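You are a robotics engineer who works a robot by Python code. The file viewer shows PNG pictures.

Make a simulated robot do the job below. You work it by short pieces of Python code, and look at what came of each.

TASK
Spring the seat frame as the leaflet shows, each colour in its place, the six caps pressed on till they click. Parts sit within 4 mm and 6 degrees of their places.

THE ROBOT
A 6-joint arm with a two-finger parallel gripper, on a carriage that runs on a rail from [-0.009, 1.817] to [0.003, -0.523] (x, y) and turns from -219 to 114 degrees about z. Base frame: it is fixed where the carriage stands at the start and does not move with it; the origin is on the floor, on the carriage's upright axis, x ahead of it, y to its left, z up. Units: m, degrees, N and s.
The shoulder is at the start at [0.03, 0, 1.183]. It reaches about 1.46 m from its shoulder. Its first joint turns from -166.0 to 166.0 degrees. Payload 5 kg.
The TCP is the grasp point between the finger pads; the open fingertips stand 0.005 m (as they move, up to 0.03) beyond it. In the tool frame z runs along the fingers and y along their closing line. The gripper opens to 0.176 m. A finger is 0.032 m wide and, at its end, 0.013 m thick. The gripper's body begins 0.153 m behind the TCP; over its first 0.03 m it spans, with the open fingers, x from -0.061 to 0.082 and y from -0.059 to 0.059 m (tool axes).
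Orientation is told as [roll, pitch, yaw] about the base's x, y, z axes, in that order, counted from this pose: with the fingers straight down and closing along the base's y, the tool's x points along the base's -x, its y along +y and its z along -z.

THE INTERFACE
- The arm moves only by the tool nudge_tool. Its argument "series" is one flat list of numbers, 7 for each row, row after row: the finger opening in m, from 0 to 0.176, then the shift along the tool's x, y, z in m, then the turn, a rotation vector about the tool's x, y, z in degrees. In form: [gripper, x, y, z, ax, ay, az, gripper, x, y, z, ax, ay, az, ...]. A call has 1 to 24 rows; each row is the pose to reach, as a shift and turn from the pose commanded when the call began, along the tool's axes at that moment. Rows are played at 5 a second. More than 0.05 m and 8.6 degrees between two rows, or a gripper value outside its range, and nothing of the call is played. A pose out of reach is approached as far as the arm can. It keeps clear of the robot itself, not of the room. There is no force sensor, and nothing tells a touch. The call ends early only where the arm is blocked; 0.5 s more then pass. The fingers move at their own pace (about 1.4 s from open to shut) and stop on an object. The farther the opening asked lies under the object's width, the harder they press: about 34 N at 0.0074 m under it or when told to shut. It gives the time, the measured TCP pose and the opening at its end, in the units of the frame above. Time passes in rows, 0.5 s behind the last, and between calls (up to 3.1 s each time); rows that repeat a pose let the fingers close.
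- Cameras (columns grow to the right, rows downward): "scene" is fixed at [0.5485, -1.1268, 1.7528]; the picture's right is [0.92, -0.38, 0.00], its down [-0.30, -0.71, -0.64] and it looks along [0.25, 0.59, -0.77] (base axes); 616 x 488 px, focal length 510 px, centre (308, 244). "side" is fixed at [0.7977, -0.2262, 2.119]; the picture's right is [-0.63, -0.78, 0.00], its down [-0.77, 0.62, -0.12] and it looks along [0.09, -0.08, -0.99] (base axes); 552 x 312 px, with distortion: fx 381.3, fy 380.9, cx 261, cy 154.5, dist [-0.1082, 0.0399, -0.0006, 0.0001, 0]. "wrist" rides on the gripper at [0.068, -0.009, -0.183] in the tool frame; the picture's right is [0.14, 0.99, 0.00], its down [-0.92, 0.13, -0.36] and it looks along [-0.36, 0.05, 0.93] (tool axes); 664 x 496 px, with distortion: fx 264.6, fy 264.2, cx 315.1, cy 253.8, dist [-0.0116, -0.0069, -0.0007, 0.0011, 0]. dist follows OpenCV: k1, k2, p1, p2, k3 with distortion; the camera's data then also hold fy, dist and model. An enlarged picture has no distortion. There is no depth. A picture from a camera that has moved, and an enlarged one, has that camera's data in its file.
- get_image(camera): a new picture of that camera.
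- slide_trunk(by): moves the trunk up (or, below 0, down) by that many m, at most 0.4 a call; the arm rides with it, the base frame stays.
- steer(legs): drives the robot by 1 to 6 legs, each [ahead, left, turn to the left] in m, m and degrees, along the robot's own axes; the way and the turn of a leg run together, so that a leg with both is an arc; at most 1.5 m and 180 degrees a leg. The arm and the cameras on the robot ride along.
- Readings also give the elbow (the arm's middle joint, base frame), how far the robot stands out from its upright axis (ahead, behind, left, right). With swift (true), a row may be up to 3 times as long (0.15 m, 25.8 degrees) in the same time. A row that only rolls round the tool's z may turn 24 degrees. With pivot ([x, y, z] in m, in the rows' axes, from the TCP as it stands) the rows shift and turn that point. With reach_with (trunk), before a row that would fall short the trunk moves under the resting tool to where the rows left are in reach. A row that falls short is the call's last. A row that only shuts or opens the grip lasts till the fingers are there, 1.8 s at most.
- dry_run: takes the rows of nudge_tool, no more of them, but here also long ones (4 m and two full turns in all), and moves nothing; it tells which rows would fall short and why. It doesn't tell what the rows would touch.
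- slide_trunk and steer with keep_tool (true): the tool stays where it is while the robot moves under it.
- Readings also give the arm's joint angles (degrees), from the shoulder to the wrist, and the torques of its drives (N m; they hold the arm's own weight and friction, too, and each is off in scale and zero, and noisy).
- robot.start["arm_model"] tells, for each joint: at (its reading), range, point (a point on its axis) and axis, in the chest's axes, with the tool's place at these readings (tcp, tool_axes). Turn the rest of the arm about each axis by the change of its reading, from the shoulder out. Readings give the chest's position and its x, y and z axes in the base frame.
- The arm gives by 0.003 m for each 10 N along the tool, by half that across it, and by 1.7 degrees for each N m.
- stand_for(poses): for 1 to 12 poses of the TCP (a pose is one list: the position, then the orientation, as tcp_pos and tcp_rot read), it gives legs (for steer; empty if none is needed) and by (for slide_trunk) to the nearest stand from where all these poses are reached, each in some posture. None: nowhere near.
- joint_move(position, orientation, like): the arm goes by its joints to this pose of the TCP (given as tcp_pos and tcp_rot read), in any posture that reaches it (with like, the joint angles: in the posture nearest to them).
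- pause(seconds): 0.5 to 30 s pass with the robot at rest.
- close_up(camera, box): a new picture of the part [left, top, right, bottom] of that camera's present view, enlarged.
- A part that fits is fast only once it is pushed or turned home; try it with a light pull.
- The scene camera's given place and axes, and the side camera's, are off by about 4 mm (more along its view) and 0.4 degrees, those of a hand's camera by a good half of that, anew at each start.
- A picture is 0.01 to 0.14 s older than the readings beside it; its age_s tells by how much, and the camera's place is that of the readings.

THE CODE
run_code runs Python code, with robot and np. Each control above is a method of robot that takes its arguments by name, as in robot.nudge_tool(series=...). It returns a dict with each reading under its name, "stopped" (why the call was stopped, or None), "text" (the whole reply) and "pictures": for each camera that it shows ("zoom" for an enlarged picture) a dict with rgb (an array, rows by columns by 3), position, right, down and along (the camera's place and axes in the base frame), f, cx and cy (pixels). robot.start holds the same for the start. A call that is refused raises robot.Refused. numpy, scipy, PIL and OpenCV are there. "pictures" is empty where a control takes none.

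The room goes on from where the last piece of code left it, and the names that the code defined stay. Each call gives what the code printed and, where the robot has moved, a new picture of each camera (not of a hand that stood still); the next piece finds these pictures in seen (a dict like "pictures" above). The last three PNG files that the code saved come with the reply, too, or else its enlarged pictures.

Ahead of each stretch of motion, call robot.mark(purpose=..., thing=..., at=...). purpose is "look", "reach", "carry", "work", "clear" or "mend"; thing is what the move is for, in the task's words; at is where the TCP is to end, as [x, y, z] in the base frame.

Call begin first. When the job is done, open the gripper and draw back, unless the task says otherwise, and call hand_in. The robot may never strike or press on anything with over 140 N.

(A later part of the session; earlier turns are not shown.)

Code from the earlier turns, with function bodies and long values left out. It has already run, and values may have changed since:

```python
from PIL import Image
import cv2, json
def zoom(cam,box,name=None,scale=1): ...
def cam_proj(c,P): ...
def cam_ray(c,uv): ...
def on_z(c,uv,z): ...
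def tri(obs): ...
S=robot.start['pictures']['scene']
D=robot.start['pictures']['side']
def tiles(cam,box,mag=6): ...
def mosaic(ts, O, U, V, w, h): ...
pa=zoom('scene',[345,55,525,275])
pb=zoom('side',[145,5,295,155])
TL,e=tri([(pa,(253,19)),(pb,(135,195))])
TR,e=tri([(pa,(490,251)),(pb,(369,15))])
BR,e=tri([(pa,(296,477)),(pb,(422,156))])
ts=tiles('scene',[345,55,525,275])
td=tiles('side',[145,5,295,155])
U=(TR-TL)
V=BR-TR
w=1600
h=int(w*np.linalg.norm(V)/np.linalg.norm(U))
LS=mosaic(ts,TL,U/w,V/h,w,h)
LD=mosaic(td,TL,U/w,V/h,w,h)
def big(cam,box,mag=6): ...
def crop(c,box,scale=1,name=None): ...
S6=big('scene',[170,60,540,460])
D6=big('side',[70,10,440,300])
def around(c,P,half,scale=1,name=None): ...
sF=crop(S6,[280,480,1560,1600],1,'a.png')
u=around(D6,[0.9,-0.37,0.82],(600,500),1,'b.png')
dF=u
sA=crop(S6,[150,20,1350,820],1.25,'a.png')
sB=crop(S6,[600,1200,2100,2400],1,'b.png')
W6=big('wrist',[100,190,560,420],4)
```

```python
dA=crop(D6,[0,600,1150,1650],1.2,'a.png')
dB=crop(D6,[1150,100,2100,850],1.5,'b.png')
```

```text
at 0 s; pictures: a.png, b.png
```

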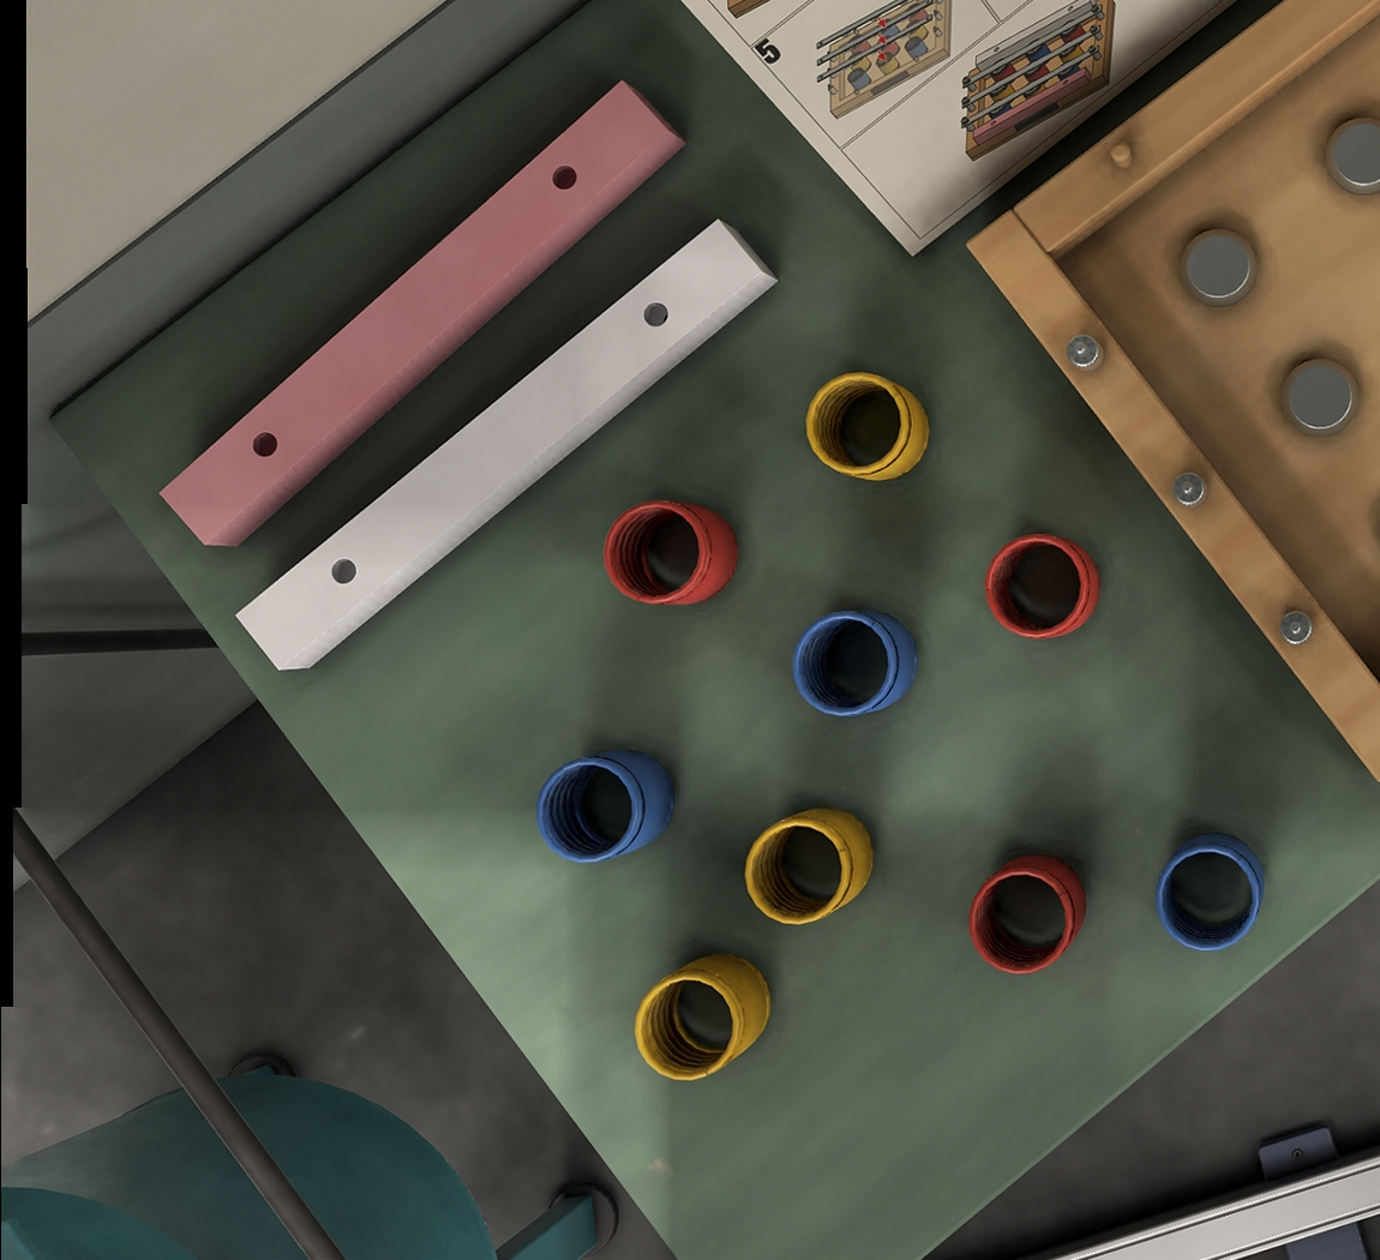

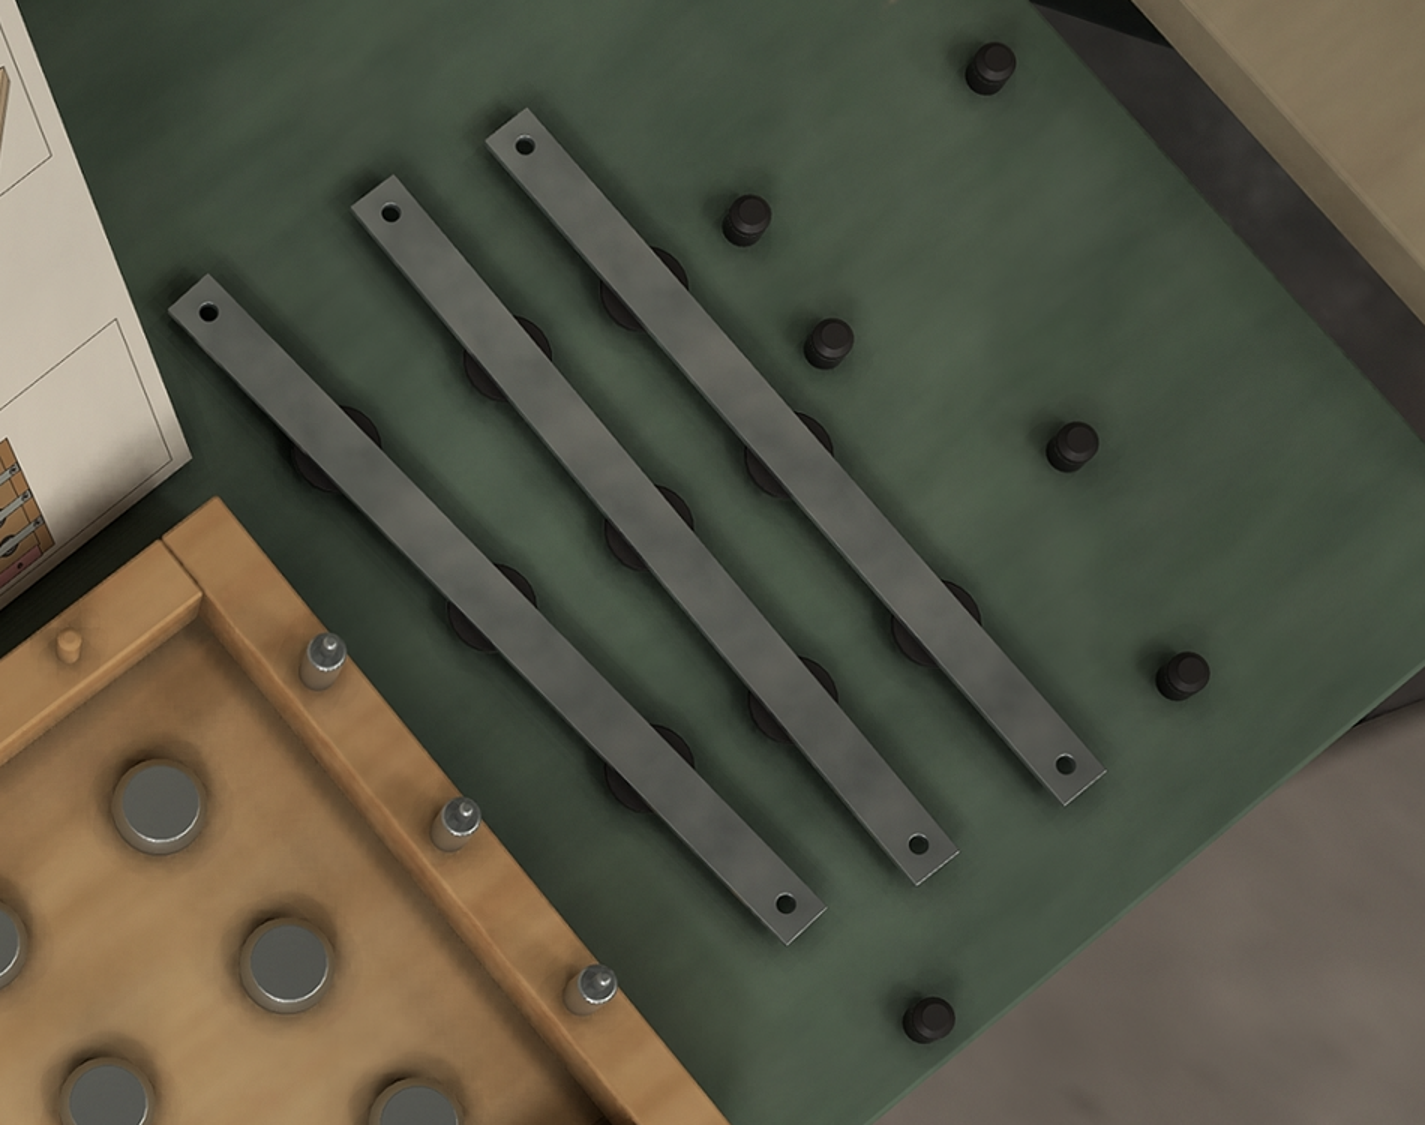

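View /workdir/runs/start0/c.png

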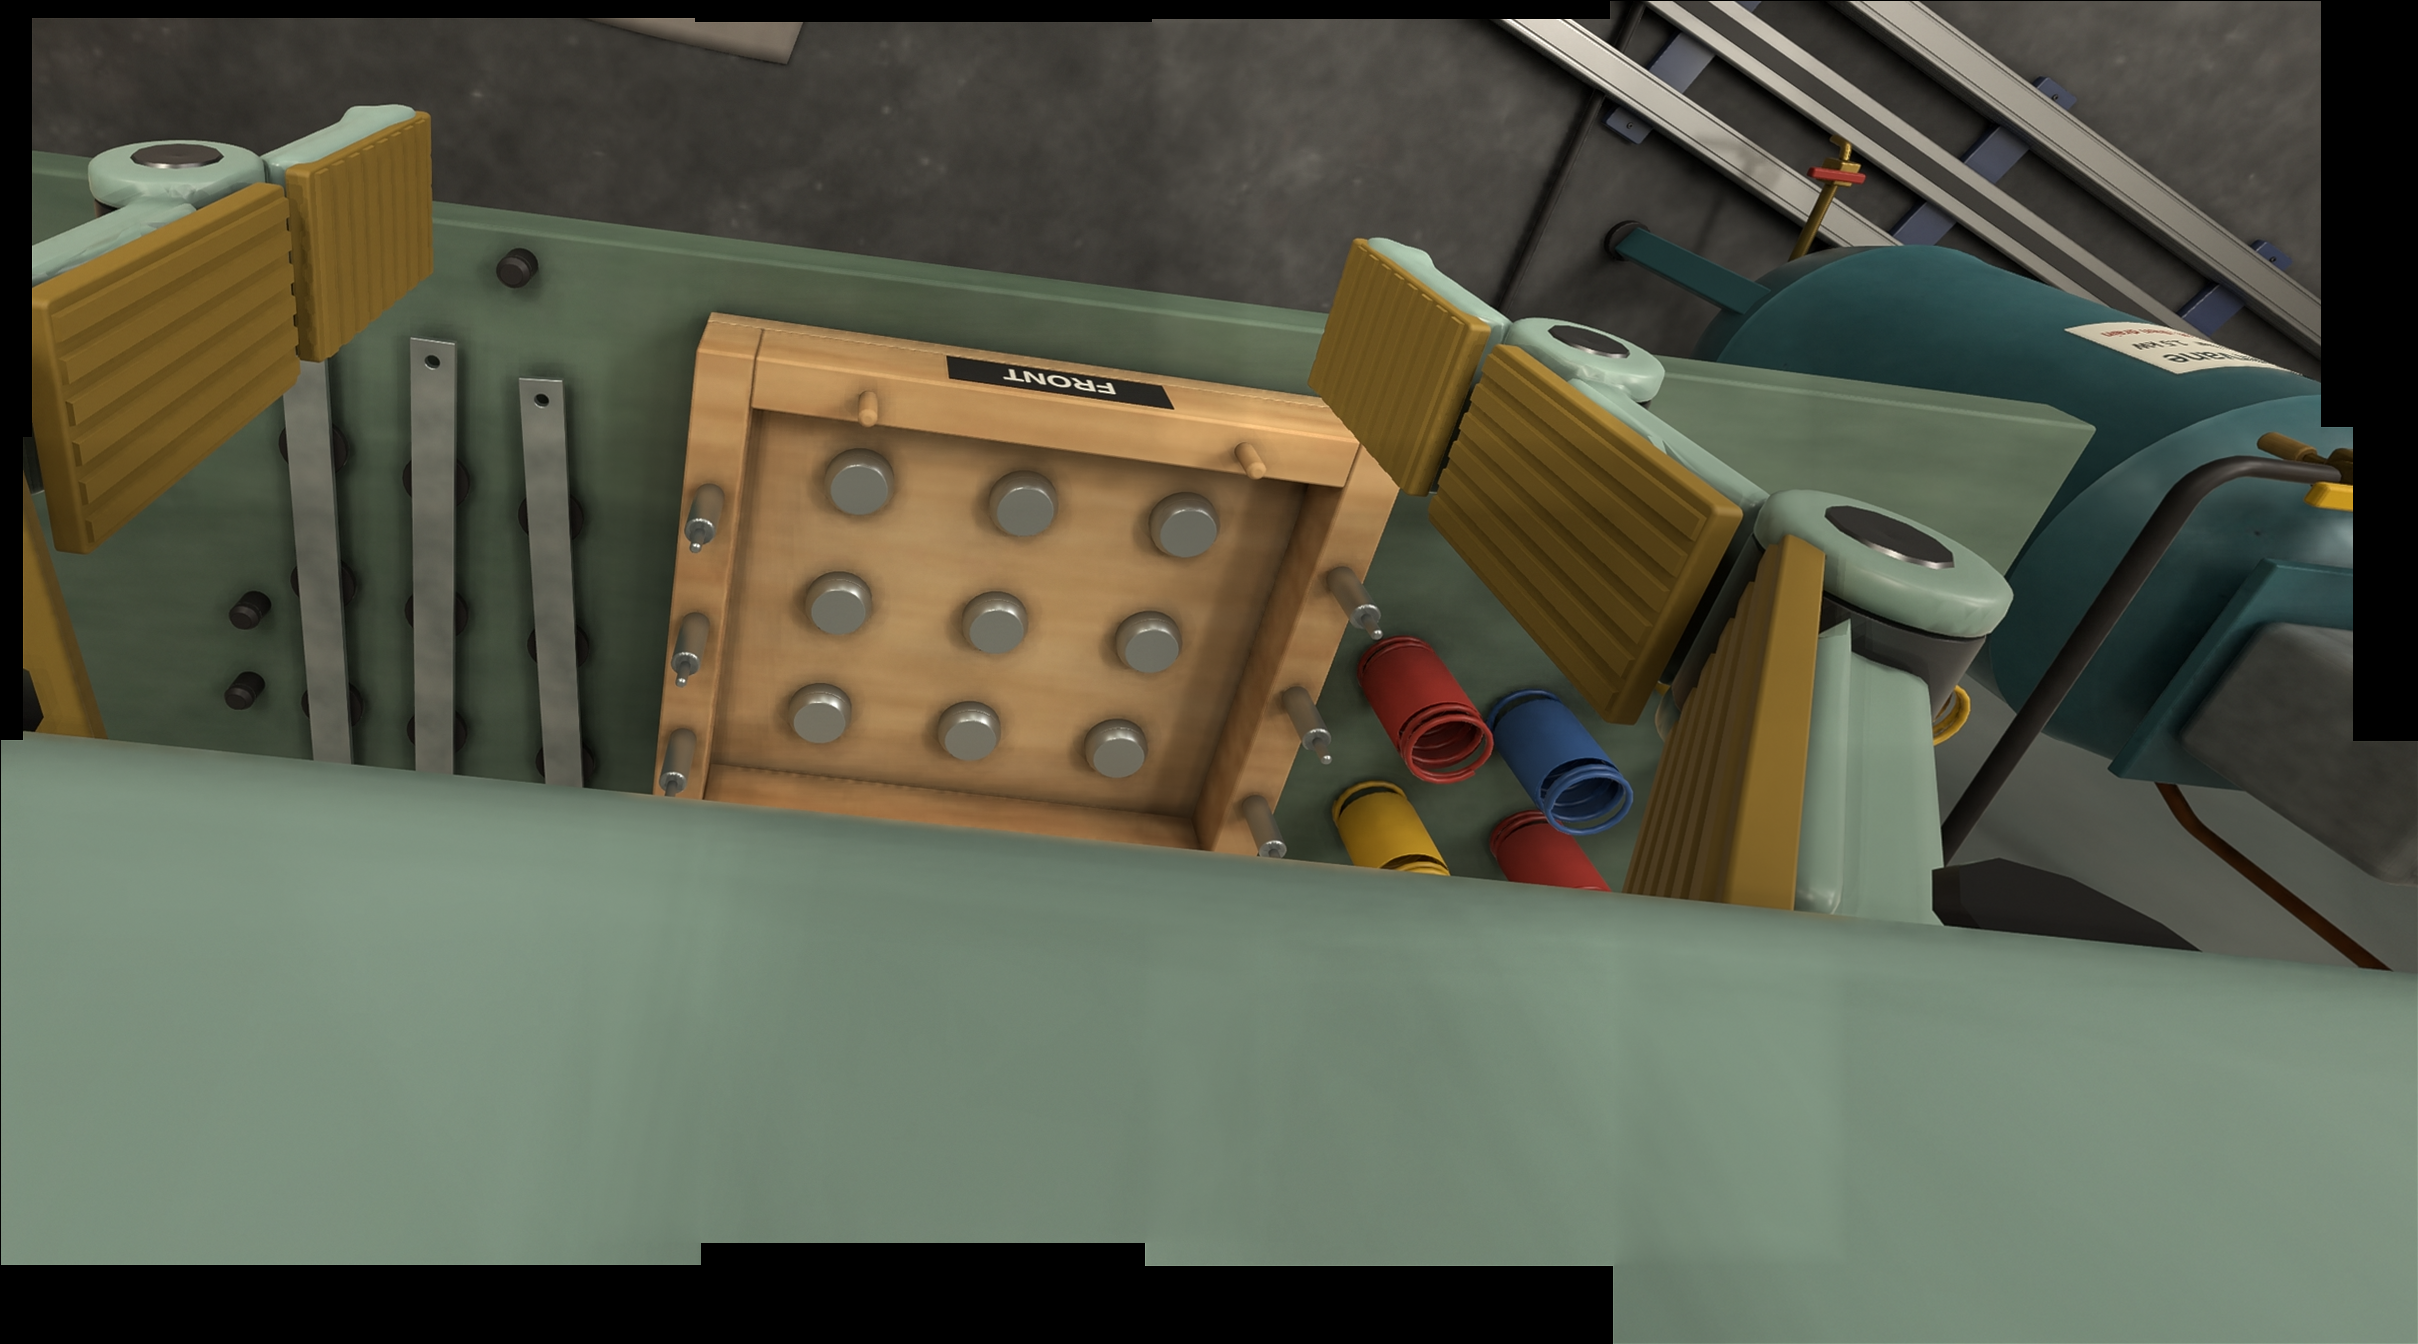

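```python
from scipy.optimize import least_squares
from scipy.spatial.transform import Rotation as Rot
obs=[] # (camid, view, name, uv)
def add(cid,v,d):
    for k,uv in d.items(): obs.append((cid,v,k,np.array(uv,float)))
add('S',sF,dict(BL=(696,319),ML=(513,371),FL=(324,425),BM=(790,469),MM=(599,526),FM=(403,585),BR=(891,633),MR=(694,696),FR=(490,761),
  pFL=(250,176),pML=(442,125),pBL=(627,75),pFR=(569,807),pMR=(792,735),pBR=(1006,666),
  dFL=(148,386),dFR=(311,753),dBL=(845,189),dBR=(1068,514),cFL=(58,290),cBL=(786,91),cFR=(365,992),cBR=(1209,707),bFR=(368,1062)))
add('D',dF,dict(BL=(423,502),ML=(508,610),FL=(594,719),BM=(545,408),MM=(629,514),FM=(715,623),BR=(665,315),MR=(750,421),FR=(836,529),
  pFL=(488,803),pML=(399,687),pBL=(310,572),pFR=(961,433),pMR=(869,320),pBR=(778,209),
  dFL=(663,819),dFR=(928,608),dBL=(342,407),dBR=(604,207),cFL=(558,932),cBL=(213,484),cFR=(1052,539),cBR=(703,110)))
add('W0',W6,dict(FR=(859,489),FM=(1023,511),FL=(1185,531),MR=(838,610),MM=(995,629),ML=(1149,648),BR=(819,720),BM=(969,738),BL=(1116,755),
  pFR=(695,547),pMR=(681,680),pFL=(1376,633),pML=(1326,758),dFR=(869,417),dFL=(1257,469),cFR=(697,350),bFR=(712,313),
  s1n=(541.5,400),s2n=(432,361.5),c1=(513,272),c4=(243,615),c5=(238,696)))
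add('S',sB,dict(s1n=(300.5,468.5),s1f=(1117,98),s2n=(329.5,630.5),s2f=(1220,295),s3n=(382.5,832.5),s3f=(1295.5,451.5),
  c1=(117,577),c2=(464,1017),c3=(812,974),c4=(999,715),c5=(1180,666),c6=(1380,1038)))
add('D',dB,dict(s1n=(786,904),s1f=(208.5,312),s2n=(918.5,844.5),s2f=(391,212),s3n=(1066,764),s3f=(525,145.5),
  c1=(934,1017),c2=(1189,671),c3=(1078,440),c4=(833,337),c5=(751,213),c6=(996,60)))
add('S',sA,dict(wL=(929,169.5),wR=(1148,437),kL=(1100,137.5),kR=(1351,394),w1=(836,113),w2=(913,94),w3=(1255,505),w4=(1172,531),w4b=(1168,607),k1=(1001,85),k2=(1075,63),
  Y1=(934,517),R1=(655,635),R2=(842,337),B1=(634,459),B2=(561,247),Y2=(403,386),Y3=(273,279),R3=(240,548),B3=(174,708)))
add('D',dA,dict(wL=(343.5,571),wR=(656,314),kL=(264.5,444),kR=(564.5,177),w1=(278,669),w2=(235,616),w3=(719,219),w4b=(778,281),k1=(204,545),k2=(160,493),
  Y1=(858,423),R1=(1037,586),R2=(656,553),B1=(845,664),B2=(590,809),Y2=(798,872),Y3=(688,1027),R3=(1022,921),B3=(1209,898)))
def adj(v,p):
    o=dict(v); R=Rot.from_rotvec(p[3:6]).as_matrix()
    o['position']=v['position']+p[:3]
    for k in ['right','down','along']: o[k]=R@v[k]
    return o
names=sorted({o[2] for o in obs if sum(q[2]==o[2] for q in obs)>1})
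P0={n:tri([(o[1],o[3]) for o in obs if o[2]==n])[0] for n in names}
cids=['S','D','W0']
def res(x):
    cp={c:x[6*i:6*i+6] for i,c in enumerate(cids)}
    P=dict(zip(names,x[18:].reshape(-1,3)))
    r=[]
    for cid,v,n,uv in obs:
        if n in P: r+=list((cam_proj(adj(v,cp[cid]),P[n])[0]-uv)/1.0)
    for c in cids:
        s=0.6 if c=='W0' else 1
        r+=list(cp[c][:3]/(0.004*s))+list(cp[c][3:]/np.radians(0.3*s))
    for grp in [['BL','ML','FL','BM','MM','FM','BR','MR','FR'],['pFL','pML','pBL','pFR','pMR','pBR'],['s1n','s1f','s2n','s2f','s3n','s3f'],['c1','c2','c3','c4','c5','c6'],['wL','wR','kL','kR']]:
        z=np.array([P[n][2] for n in grp]); r+=list((z-z.mean())/0.0003)
    return np.array(r)
x0=np.concatenate([np.zeros(18)]+[P0[n] for n in names])
sol=least_squares(res,x0,loss='soft_l1',x_scale=0.001)
np.set_printoptions(precision=4,suppress=True,linewidth=150)
for i,c in enumerate(cids): print(c,sol.x[6*i:6*i+3],np.degrees(sol.x[6*i+3:6*i+6]))
PT=dict(zip(names,sol.x[18:].reshape(-1,3)))
print(np.std(sol.fun))
for n in names: print(n,PT[n])
```

```text
S [-0.0027  0.0006 -0.0026] [ 0.0214 -0.0534 -0.2674]
D [0.0025 0.0012 0.0005] [ 0.0946 -0.106   0.0243]
W0 [ 0.     -0.0007  0.0006] [ 0.0547 -0.0337  0.1579]
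0.528126496768972
B1 [ 0.9283 -0.0149  0.8637]
B2 [0.9504 0.1241 0.8633]
B3 [ 0.7294 -0.0838  0.8634]
BL [ 0.9725 -0.2811  0.8196]
BM [ 0.9715 -0.3761  0.8197]
BR [ 0.9701 -0.4711  0.8197]
FL [ 0.8027 -0.2786  0.8197]
FM [ 0.8017 -0.3734  0.8197]
FR [ 0.8002 -0.4682  0.8197]
ML [ 0.8876 -0.2798  0.8196]
MM [ 0.8864 -0.3746  0.8197]
MR [ 0.8851 -0.4697  0.8197]
R1 [ 0.8996 -0.1112  0.8623]
R2 [1.0293 0.0244 0.8643]
R3 [ 0.7773 -0.0065  0.8624]
Y1 [ 1.0174 -0.0917  0.865 ]
Y2 [0.8636 0.0638 0.8619]
Y3 [0.8386 0.1493 0.8622]
bFR [ 0.714  -0.5616  0.7971]
c1 [ 0.6999 -0.6655  0.8119]
c2 [ 0.7437 -0.8449  0.8121]
c3 [ 0.8486 -0.8748  0.8121]
c4 [ 0.9478 -0.8239  0.812 ]
c5 [ 1.012  -0.8324  0.812 ]
c6 [ 0.9983 -0.9592  0.8121]
cBL [ 1.0587 -0.1872  0.8444]
cBR [ 1.0527 -0.5671  0.8441]
cFL [ 0.7191 -0.182   0.8434]
cFR [ 0.7147 -0.562   0.8435]
dBL [ 1.0424 -0.2764  0.8658]
dBR [ 1.0395 -0.4763  0.8652]
dFL [ 0.7322 -0.2712  0.8644]
dFR [ 0.7292 -0.4715  0.8648]
k1 [1.1804 0.2059 0.8328]
k2 [1.2157 0.2073 0.8341]
kL [1.2022 0.1521 0.8335]
kR [ 1.2169 -0.048   0.8335]
pBL [ 0.9734 -0.2004  0.8914]
pBR [ 0.9686 -0.5511  0.8912]
pFL [ 0.8035 -0.1979  0.8913]
pFR [ 0.7982 -0.5483  0.8914]
pML [ 0.8884 -0.1992  0.8914]
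pMR [ 0.8834 -0.5497  0.8913]
s1f [ 1.1249 -0.6251  0.8081]
s1n [ 0.7747 -0.6499  0.8081]
s2f [ 1.1101 -0.7145  0.8081]
s2n [ 0.7591 -0.7097  0.8081]
s3f [ 1.0971 -0.7786  0.8081]
s3n [ 0.7461 -0.7803  0.8081]
w1 [1.1066 0.2132 0.8331]
w2 [1.1423 0.2143 0.8328]
w3 [ 1.1499 -0.0966  0.8342]
w4b [ 1.1151 -0.0973  0.7963]
wL [1.1257 0.1585 0.8335]
wR [ 1.1311 -0.0419  0.8336]
at 0 s; pictures: none, as the robot has not moved
```

```python
CP={c:sol.x[6*i:6*i+6] for i,c in enumerate(cids)}
gS=big('scene',[50,60,220,270],5);Image.fromarray(gS['rgb']).save('a.png')
gD=big('side',[355,170,480,270],6);Image.fromarray(gD['rgb']).save('b.png')
print(on_z(D,[(425,255),(200,300)],0.03),on_z(S,[(110,470),(175,190)],0.03))
for nm,pose in dict(pink0=[1.21,0.052,0.84,0,0,90],pink10=[1.21,0.052,0.84,0,-10,0],pink15=[1.21,0.052,0.84,0,-15,0],white=[1.128,0.058,0.84,0,0,90],whiteplace=[1.041,-0.376,0.89,0,0,90],c6=[0.998,-0.959,0.83,0,0,0],R2=[1.03,0.024,0.86,0,0,0],BR=[0.97,-0.47,0.95,0,0,0]).items():
    try:
        r=robot.stand_for(poses=[pose]);print(nm,r['text'])
    except Exception as e: print(nm,e)
```

```text
[[-0.0037 -0.7365  0.03  ]
 [ 0.5858  0.3649  0.03  ]] [[ 0.1486 -0.4333  0.03  ]
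 [ 0.6365  0.7509  0.03  ]]
pink0 legs: None
by: None
pink10 legs: None
by: None
pink15 legs: None
by: None
white legs: None
by: None
whiteplace legs: [[0.0011, -0.2201, 0.0]]
by: 0.0
c6 legs: [[0.0026, -0.5196, 0.0]]
by: 0.0
R2 legs: []
by: 0.0
BR legs: [[0.0015, -0.2951, 0.0]]
by: 0.0
at 0 s; pictures: scene, wrist, side, a.png, b.png
```

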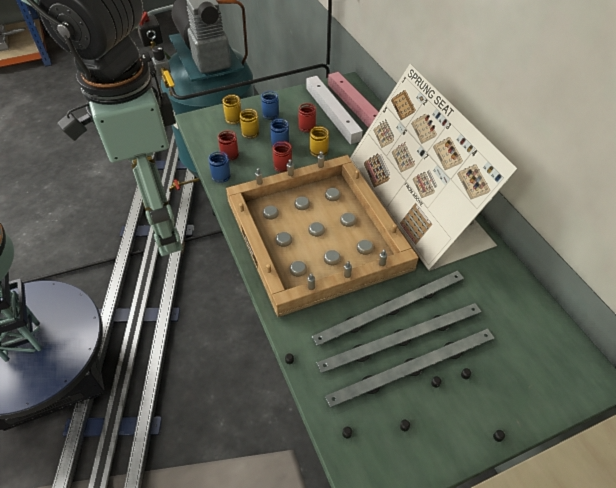

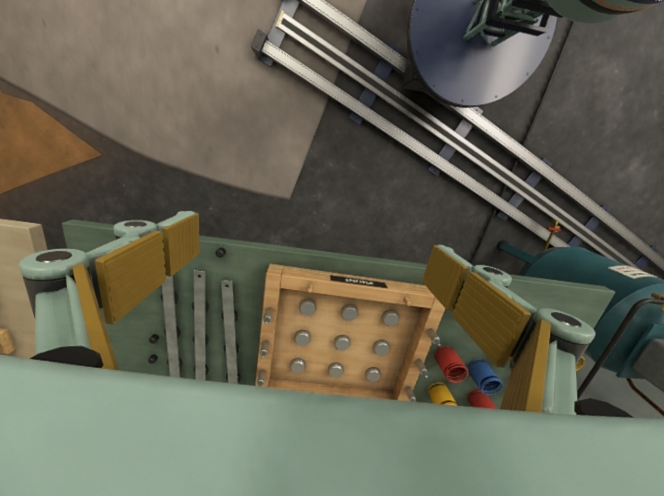

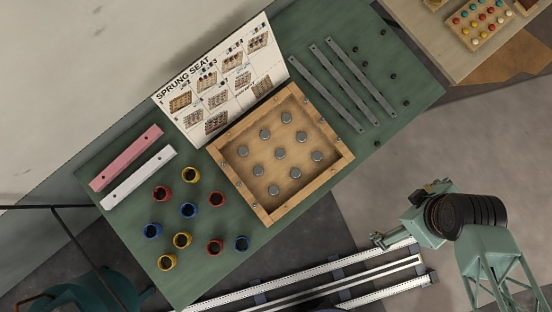

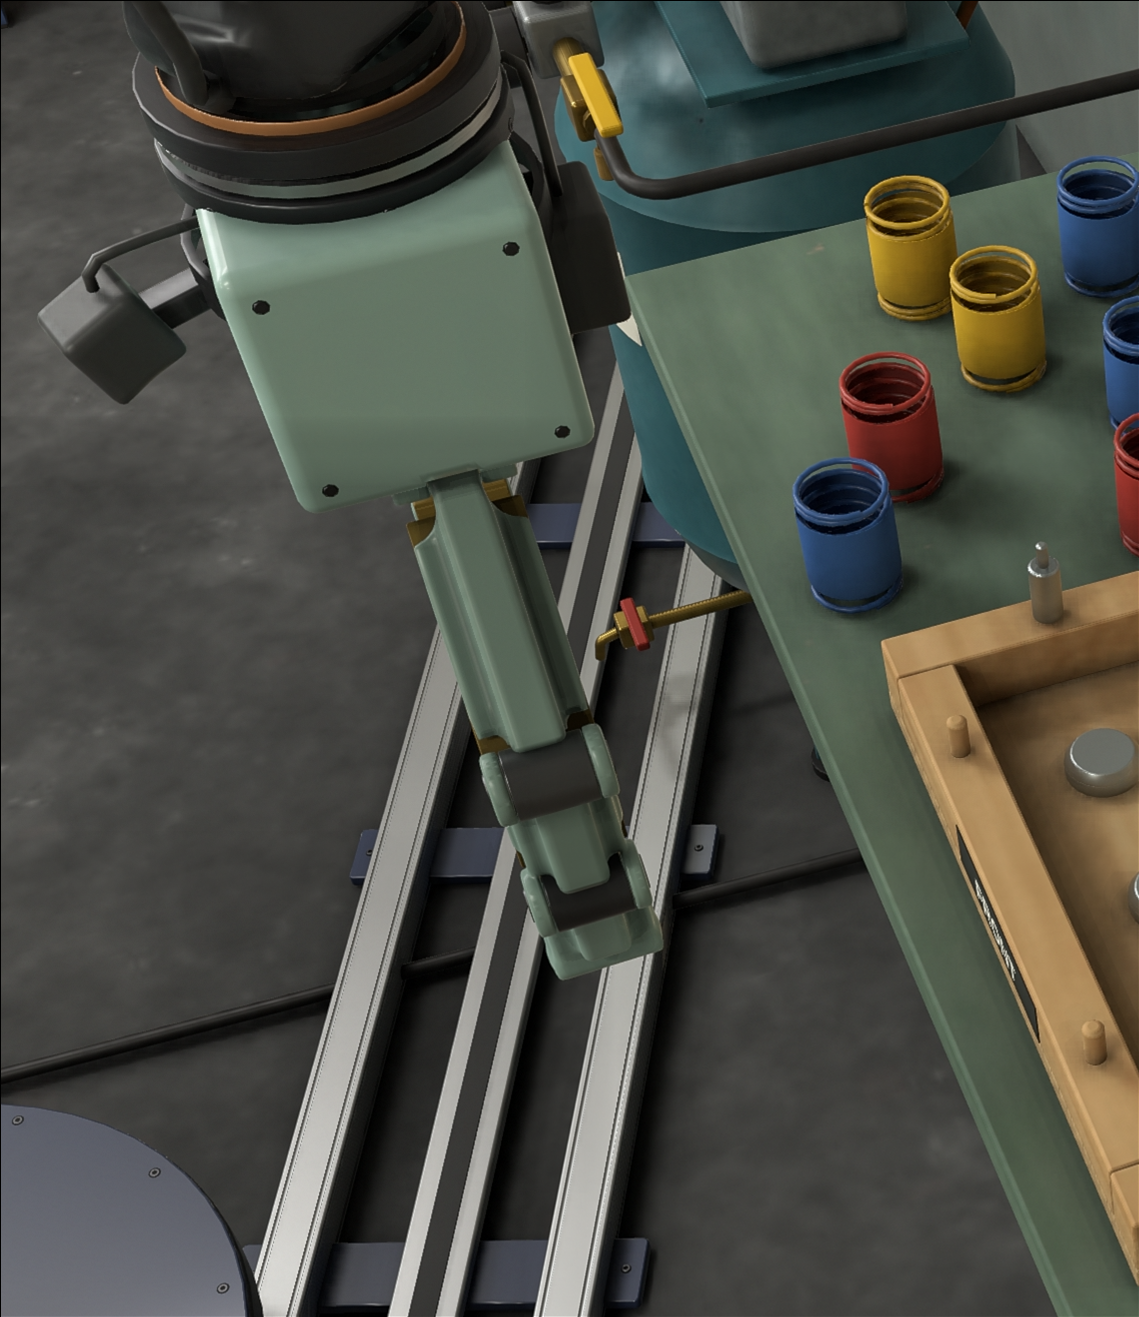

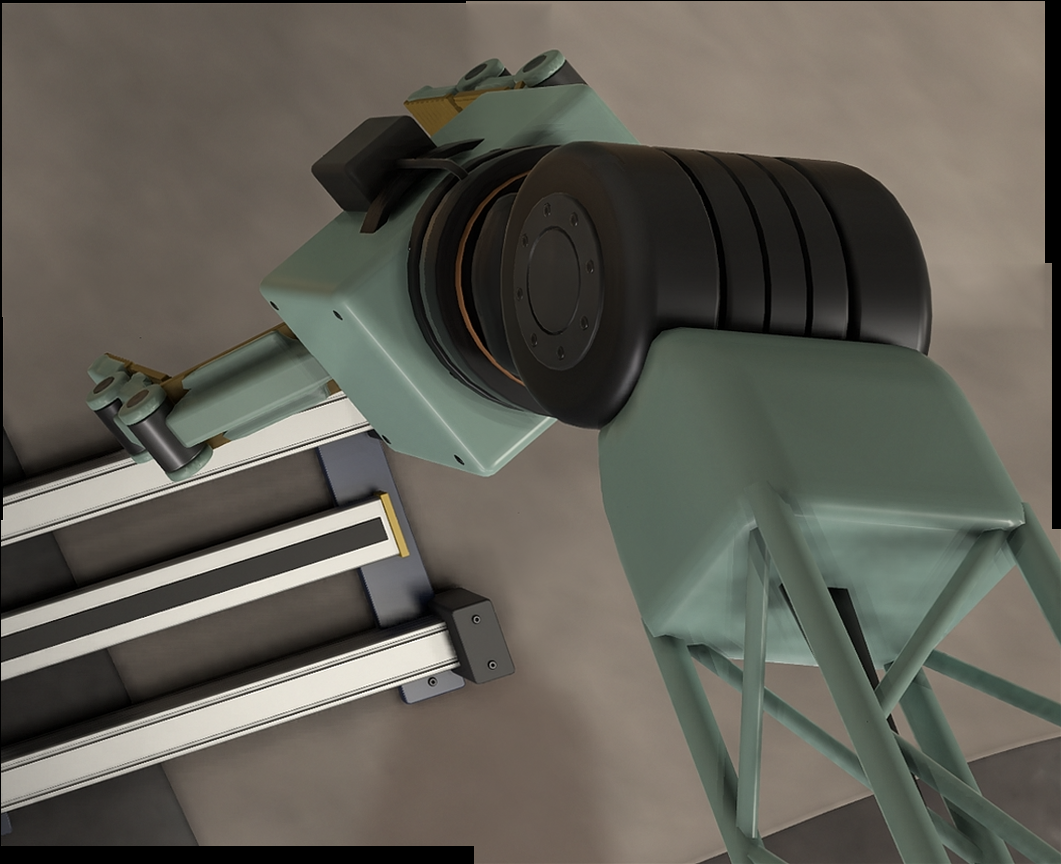

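```python
R0=np.diag([-1.,1,-1])
def Rrpy(rpy): return Rot.from_euler('xyz',rpy,degrees=True).as_matrix()@R0
def rpyR(R): return Rot.from_matrix(R@R0).as_euler('xyz',degrees=True)
def Ryaw(y,tilt=0,tdir=0):
    # tool yawed by y, then fingers leaned by tilt toward azimuth tdir
    ax=np.array([np.sin(np.radians(tdir)),-np.cos(np.radians(tdir)),0])
    return Rot.from_rotvec(ax*np.radians(tilt)).as_matrix()@Rrpy([0,0,y])
CMD={'p':np.array([0.5437,-0.4886,1.1385]),'R':Rrpy([0,0,0]),'g':0.176}
def rows_for(path):
    out=[]
    for p,R,g in path:
        d=CMD['R'].T@(np.array(p)-CMD['p']); rv=np.degrees(Rot.from_matrix(CMD['R'].T@R).as_rotvec())
        out+= [float(g)]+[float(v) for v in d]+[float(v) for v in rv]
    return out
def dry(path):
    return robot.dry_run(series=rows_for(path))['text']
for nm,p,R in [('R2',[1.03,0.024,0.86],Ryaw(0)),('BRhi',[0.97,-0.471,0.97],Ryaw(0)),('BR',[0.97,-0.471,0.87],Ryaw(0)),('white',[1.128,0.058,0.84],Ryaw(90)),('white-',[1.128,0.058,0.84],Ryaw(-90)),('whitehi',[1.128,0.058,0.95],Ryaw(90)),
   ('pink10',[1.205,0.052,0.84],Ryaw(90,10)),('pink13',[1.205,0.052,0.84],Ryaw(90,13)),('pink16',[1.205,0.052,0.84],Ryaw(90,16)),('pink20',[1.205,0.052,0.84],Ryaw(90,20))]:
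    print(nm,dry([([0.85,-0.2,1.0],Ryaw(0),0.08),(p,R,0.08)]))
```

```text
R2 every row is in reach
BRhi every row is in reach
BR every row is in reach
white every row is in reach
white- every row is in reach
whitehi every row is in reach
pink10 every row is in reach
pink13 every row is in reach
pink16 every row is in reach
pink20 every row is in reach
at 0 s; pictures: scene, wrist, side
```

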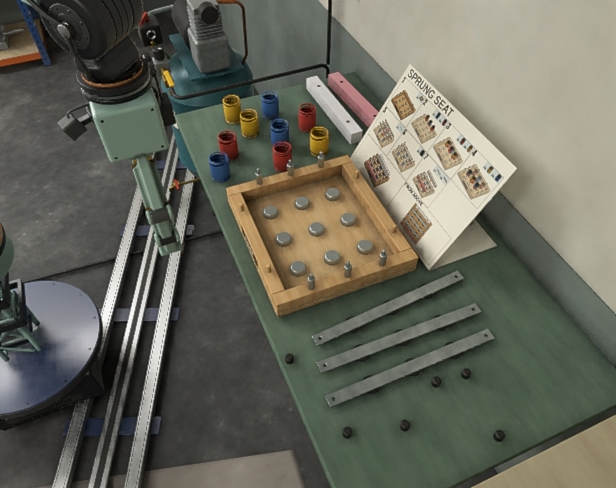

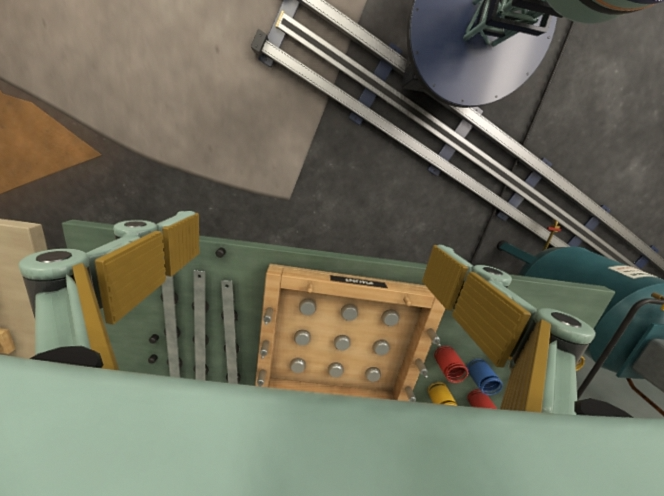

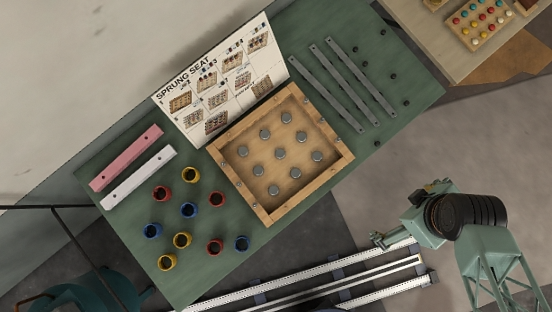

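```python
S6a=adj(S6,CP['S']);D6a=adj(D6,CP['D']);W6a=adj(W6,CP['W0'])
def circ(c,r,n=72):
    t=np.linspace(0,2*np.pi,n+1)
    return np.array(c)+r*np.stack([np.cos(t),np.sin(t),0*t],1)
def draw(v,polys,col=(0,255,0),pts=()):
    im=np.ascontiguousarray(v['rgb']).copy()
    for P in polys:
        uv=cam_proj(v,P)-0.5
        cv2.polylines(im,[np.round(uv*16).astype(np.int32)],False,col,1,cv2.LINE_AA,4)
    for P in pts:
        u,w=np.round((cam_proj(v,P)[0]-0.5)*16).astype(int)
        cv2.circle(im,(int(u),int(w)),32,(255,0,255),-1,cv2.LINE_AA,4)
    return im
def sheet(ims,name,cols=3):
    h=max(i.shape[0] for i in ims);w=max(i.shape[1] for i in ims)
    rows=(len(ims)+cols-1)//cols
    o=np.zeros((rows*h,cols*w,3),np.uint8)
    for k,i in enumerate(ims): o[(k//cols)*h:(k//cols)*h+i.shape[0],(k%cols)*w:(k%cols)*w+i.shape[1]]=i
    Image.fromarray(o).save(name)
def at(p,z): return np.array([p[0],p[1],z])
ims=[]
for v,hs in [(S6a,1),(D6a,0.6),(W6a,0.7)]:
    p=PT['R1'];c=around(v,at(p,0.83),110*hs,2.2/hs);ims.append(draw(c,[circ(at(p,0.864),0.024),circ(at(p,0.796),0.024)]))
    p=PT['FR'];c=around(v,p,70*hs,3.45/hs);ims.append(draw(c,[circ(p,0.016),circ(at(p,0.808),0.019)]))
    p=PT['pFR'];c=around(v,at(p,0.87),70*hs,3.45/hs);ims.append(draw(c,[circ(at(p,0.891),0.003),circ(at(p,0.877),0.008),circ(at(p,0.844),0.008)]))
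    p=PT['c1'];c=around(v,at(p,0.804),50*hs,4.8/hs);ims.append(draw(c,[circ(at(p,0.812),0.005),circ(at(p,0.796),0.009)]))
sheet(ims,'a.png',4)
```

```text
at 0 s; pictures: a.png
```

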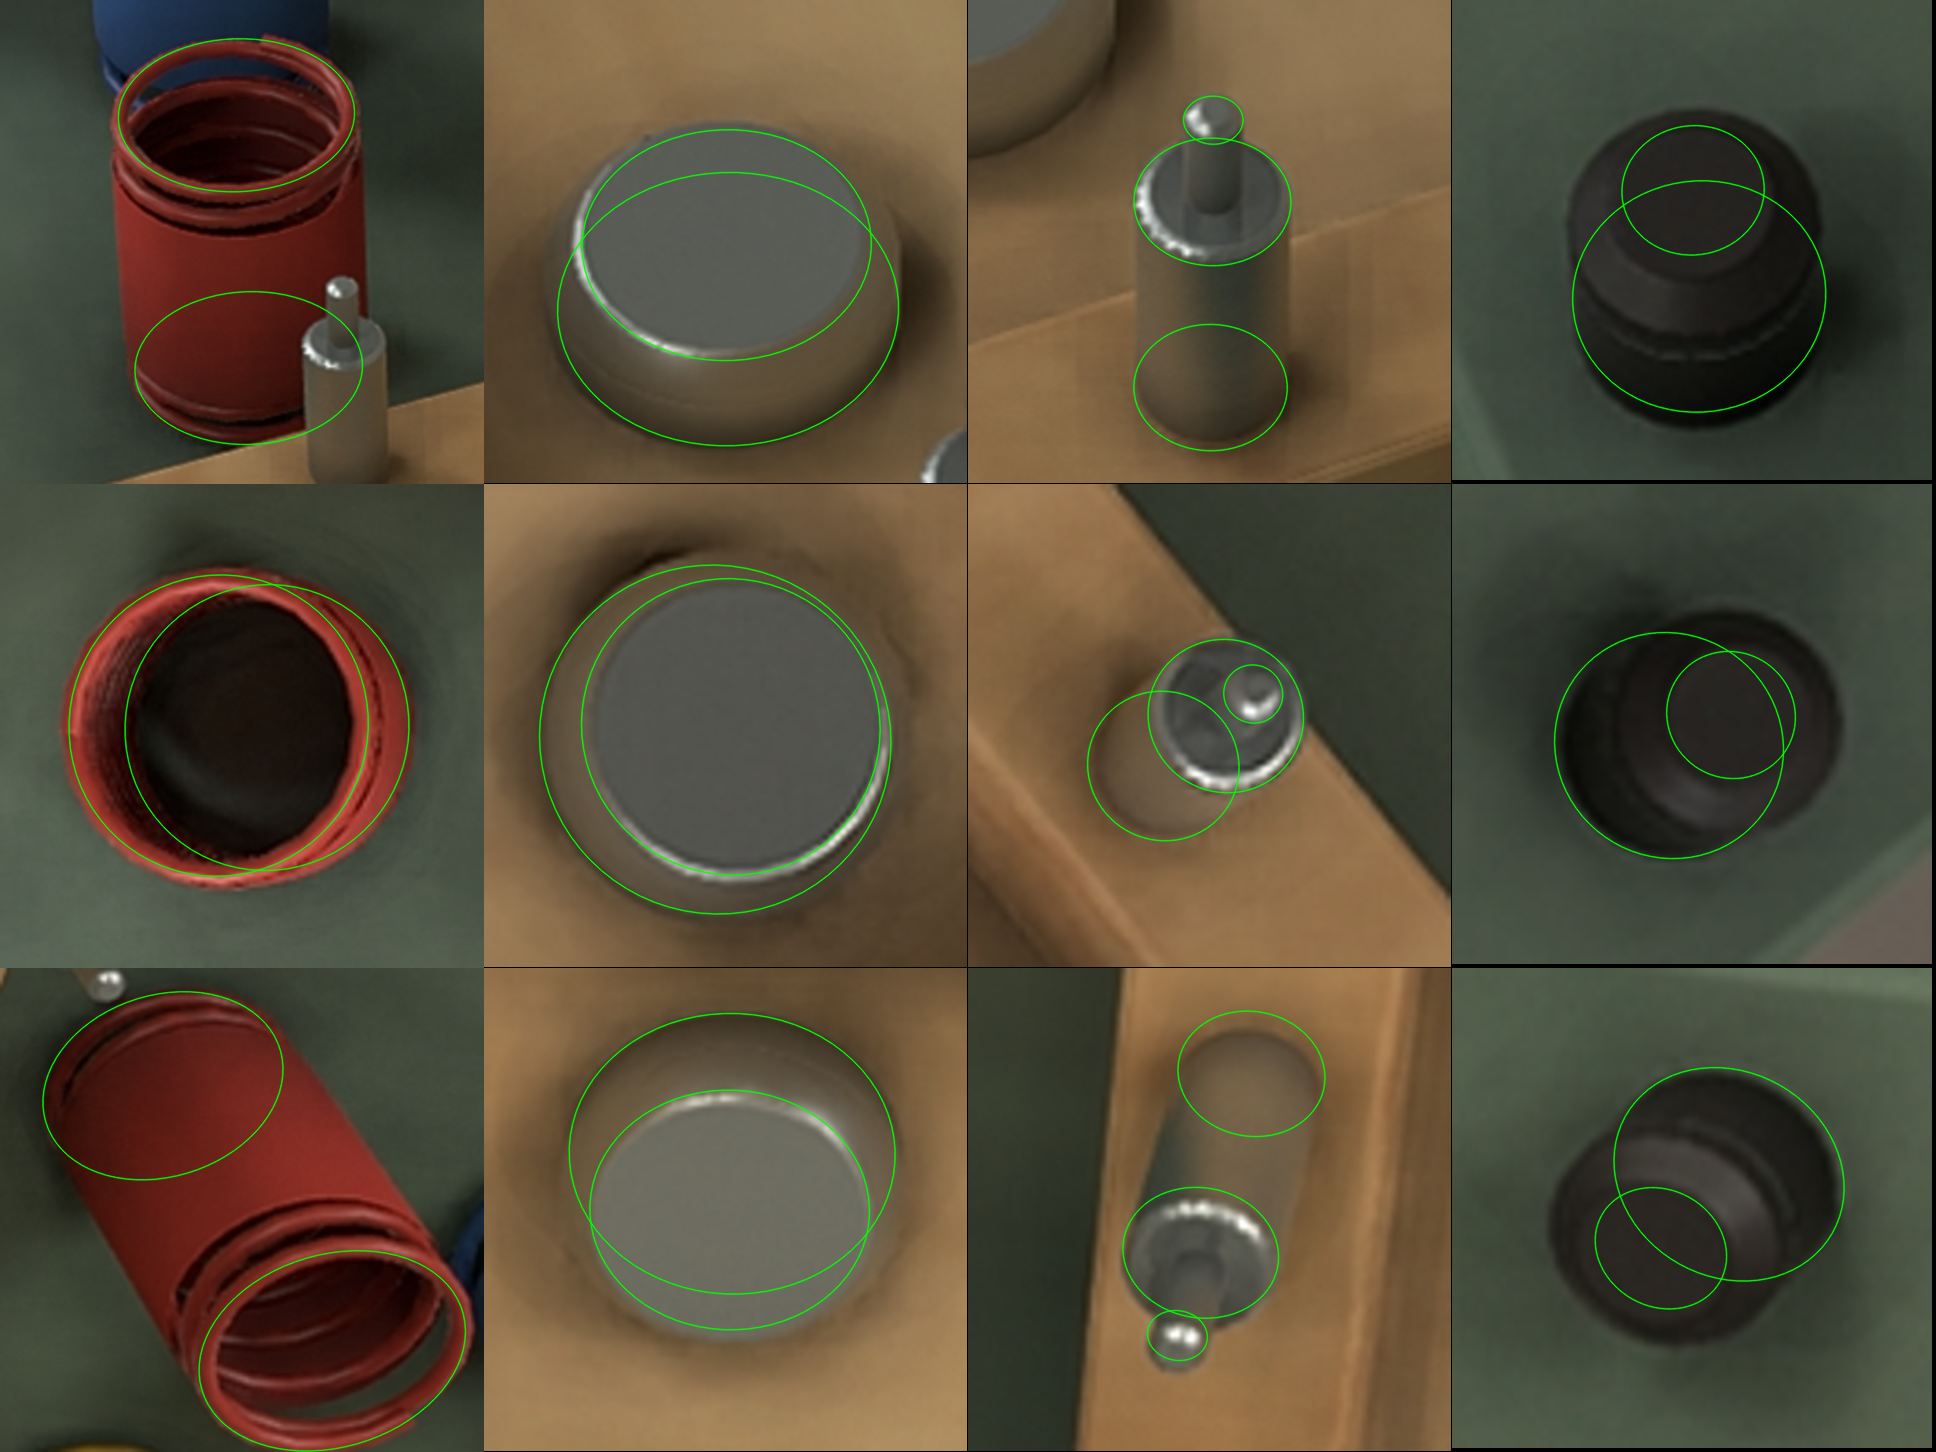

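```python
from scipy.spatial.transform import Slerp
LAST={}
def plan(wps,g=None,vmax=0.046,acc=0.022,rnd=0.04):
    """wps: list of dict(p,R?,g?,v?,r?) ; v = speed cap (m/row) on the way to it, r = corner rounding at it"""
    pts=[dict(p=CMD['p'],R=CMD['R'],g=CMD['g'],v=vmax,r=0)]
    for w in wps:
        pts.append(dict(p=np.array(w['p'],float),R=w.get('R',pts[-1]['R']),g=w.get('g',g if (g is not None and len(pts)==1) else pts[-1]['g']),v=w.get('v',vmax),r=w.get('r',rnd)))
    K=0.046/8.0 # metres per degree
    L=[max(np.linalg.norm(b['p']-a['p']),K*np.degrees(Rot.from_matrix(a['R'].T@b['R']).magnitude()),1e-5) for a,b in zip(pts,pts[1:])]
    sk=np.concatenate([[0],np.cumsum(L)])
    sl=Slerp(sk,Rot.from_matrix([q['R'] for q in pts]))
    Pk=np.array([q['p'] for q in pts])
    lin=lambda s:np.array([np.interp(s,sk,Pk[:,i]) for i in range(3)])
    def pos(s):
        for i in range(1,len(pts)-1):
            r=min(pts[i]['r'],L[i-1]*0.5,L[i]*0.5)
            if r>0 and abs(s-sk[i])<r:
                t=(s-sk[i]+r)/(2*r);return (1-t)**2*lin(sk[i]-r)+2*t*(1-t)*Pk[i]+t*t*lin(sk[i]+r)
        return lin(s)
    ss=np.linspace(0,sk[-1],600);ds=ss[1]
    seg=lambda s:int(np.clip(np.searchsorted(sk,s,side='left'),1,len(pts)-1))
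    v=np.array([pts[seg(s)]['v'] for s in ss]);v[0]=min(v[0],0.002);v[-1]=min(v[-1],0.002)
    for i in range(1,600): v[i]=min(v[i],np.sqrt(v[i-1]**2+2*acc*ds))
    for i in range(598,-1,-1): v[i]=min(v[i],np.sqrt(v[i+1]**2+2*acc*ds))
    T=np.concatenate([[0],np.cumsum(2*ds/(v[1:]+v[:-1]))]);n=max(1,int(np.ceil(T[-1])))
    out=[]
    for k in range(1,n+1):
        s=min(np.interp(k*T[-1]/n,T,ss),sk[-1]);out.append((pos(s),sl(s).as_matrix(),pts[seg(s)]['g']))
    return out
LOG=[]
def play(path,**kw):
    global LAST
    while path:
        n=len(path) if len(path)<=24 else 24
        part,path=path[:n],path[n:]
        r=robot.nudge_tool(series=rows_for(part),**kw)
        CMD['p'],CMD['R'],CMD['g']=np.array(part[-1][0]),part[-1][1],part[-1][2]
        LAST=r;LOG.append((CMD['p'].copy(),CMD['R'].copy(),{k:v for k,v in r.items() if k!='pictures'}))
        e=np.array(r['tcp_pos'])-CMD['p'];er=np.degrees(Rot.from_matrix(Rrpy(r['tcp_rot'])@CMD['R'].T).as_rotvec())
        print(f"n={n} t={r['time_s']} tcp={r['tcp_pos']} err_mm={np.round(e*1000,1)} rot_err={np.round(er,2)} gap={r['finger_gap']} tq={r['joint torques']}")
        if r['stopped']:
            print('STOPPED',r['text']);raise RuntimeError('stopped')
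    return LAST
def go(*wps,**kw): return play(plan([w if isinstance(w,dict) else dict(p=w) for w in wps],**kw))
def grip(g,n=1): return play([(CMD['p'],CMD['R'],g)]*n)
p=PT['R1']
robot.mark(purpose='reach',thing='red spring for the back row',at=[p[0],p[1],0.865])
go(dict(p=[p[0]-0.02,p[1]-0.02,1.0],r=0.06),dict(p=at(p,0.935)),g=0.072)
print(LAST['text']); print(LAST['pictures'].keys())
```

```text
n=15 t=3.5 tcp=[0.8977, -0.111, 0.9333] err_mm=[-1.9  0.2 -1.7] rot_err=[-0.1  0.  -0.3] gap=0.072 tq=[7.93, -68.23, 4.03, -16.15, -0.26, 0.48, 0.35]
time_s: 3.5
tcp_pos: [0.8977, -0.111, 0.9333]
tcp_rot: [-0.1, 0.0, -0.3]
finger_gap: 0.072
joint angles: [7.2, 48.9, 0.0, 87.6, -0.2, 43.7, -6.9]
joint torques: [7.93, -68.23, 4.03, -16.15, -0.26, 0.48, 0.35]
elbow: [0.5449, -0.0653, 1.5767]
joints allow a turn about the tool's z of: [180.0, -160.0]
trunk travel left (down, up): [-0.15, 0.2]
robot x, y, heading: [-0.0001, -0.0028, -0.0]
stands out: [1.15, 0.247, 1.901, 0.8]
chest position: [-0.0001, -0.0005, 1.1837]
chest axes: [[1.0, 0.0, 0.0002], [0.0, 1.0, 0.0], [-0.0002, 0.0, 1.0]]
dict_keys([])
at 4 s; pictures: scene, wrist, side
```

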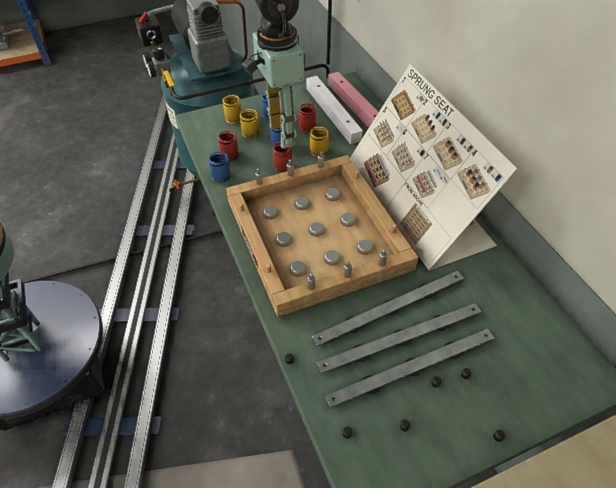

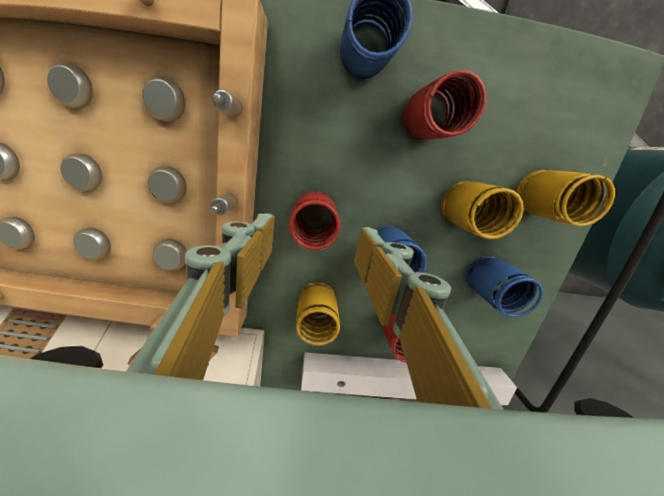

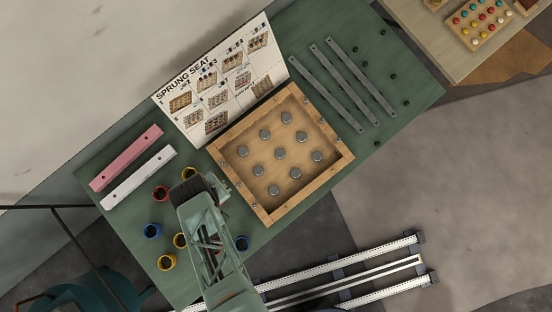

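```python
W1=big('wrist',[0,60,560,380],3)
print(W1['rgb'].shape,{k:v for k,v in W1.items() if k!='rgb'})
W1a=adj(W1,CP['W0'])
nm=['FL','ML','BL','FM','MM','BM','pFL','pML','wR']
im=draw(W1,[circ(PT[n],0.0165) for n in nm[:6]]+[circ(at(PT[n],0.865),0.025) for n in ['R1','Y1','R3','Y2','B2','Y3']],pts=[PT[n] for n in nm[6:]])
Image.fromarray(im).save('a.png')
g1=big('scene',[245,40,320,180],6);g1a=adj(g1,CP['S'])
tp=np.array(LAST['tcp_pos'])
Image.fromarray(draw(g1a,[np.array([tp+[-0.016,s*0.036,0],tp+[0.016,s*0.036,0],tp+[0.016,s*0.036,-0.03],tp+[-0.016,s*0.036,-0.03],tp+[-0.016,s*0.036,0]]) for s in (-1,1)])).save('b.png')
```

```text
(1300, 1772, 3) {'position': array([ 0.8304, -0.1195,  1.116 ]), 'right': array([-0.1346,  0.9909, -0.0021]), 'down': array([0.9245, 0.1263, 0.3598]), 'along': array([ 0.3567,  0.0465, -0.933 ]), 'f': 724.7, 'cx': np.float64(947.7725304659499), 'cy': np.float64(570.7)}
at 4 s; pictures: a.png, b.png
```

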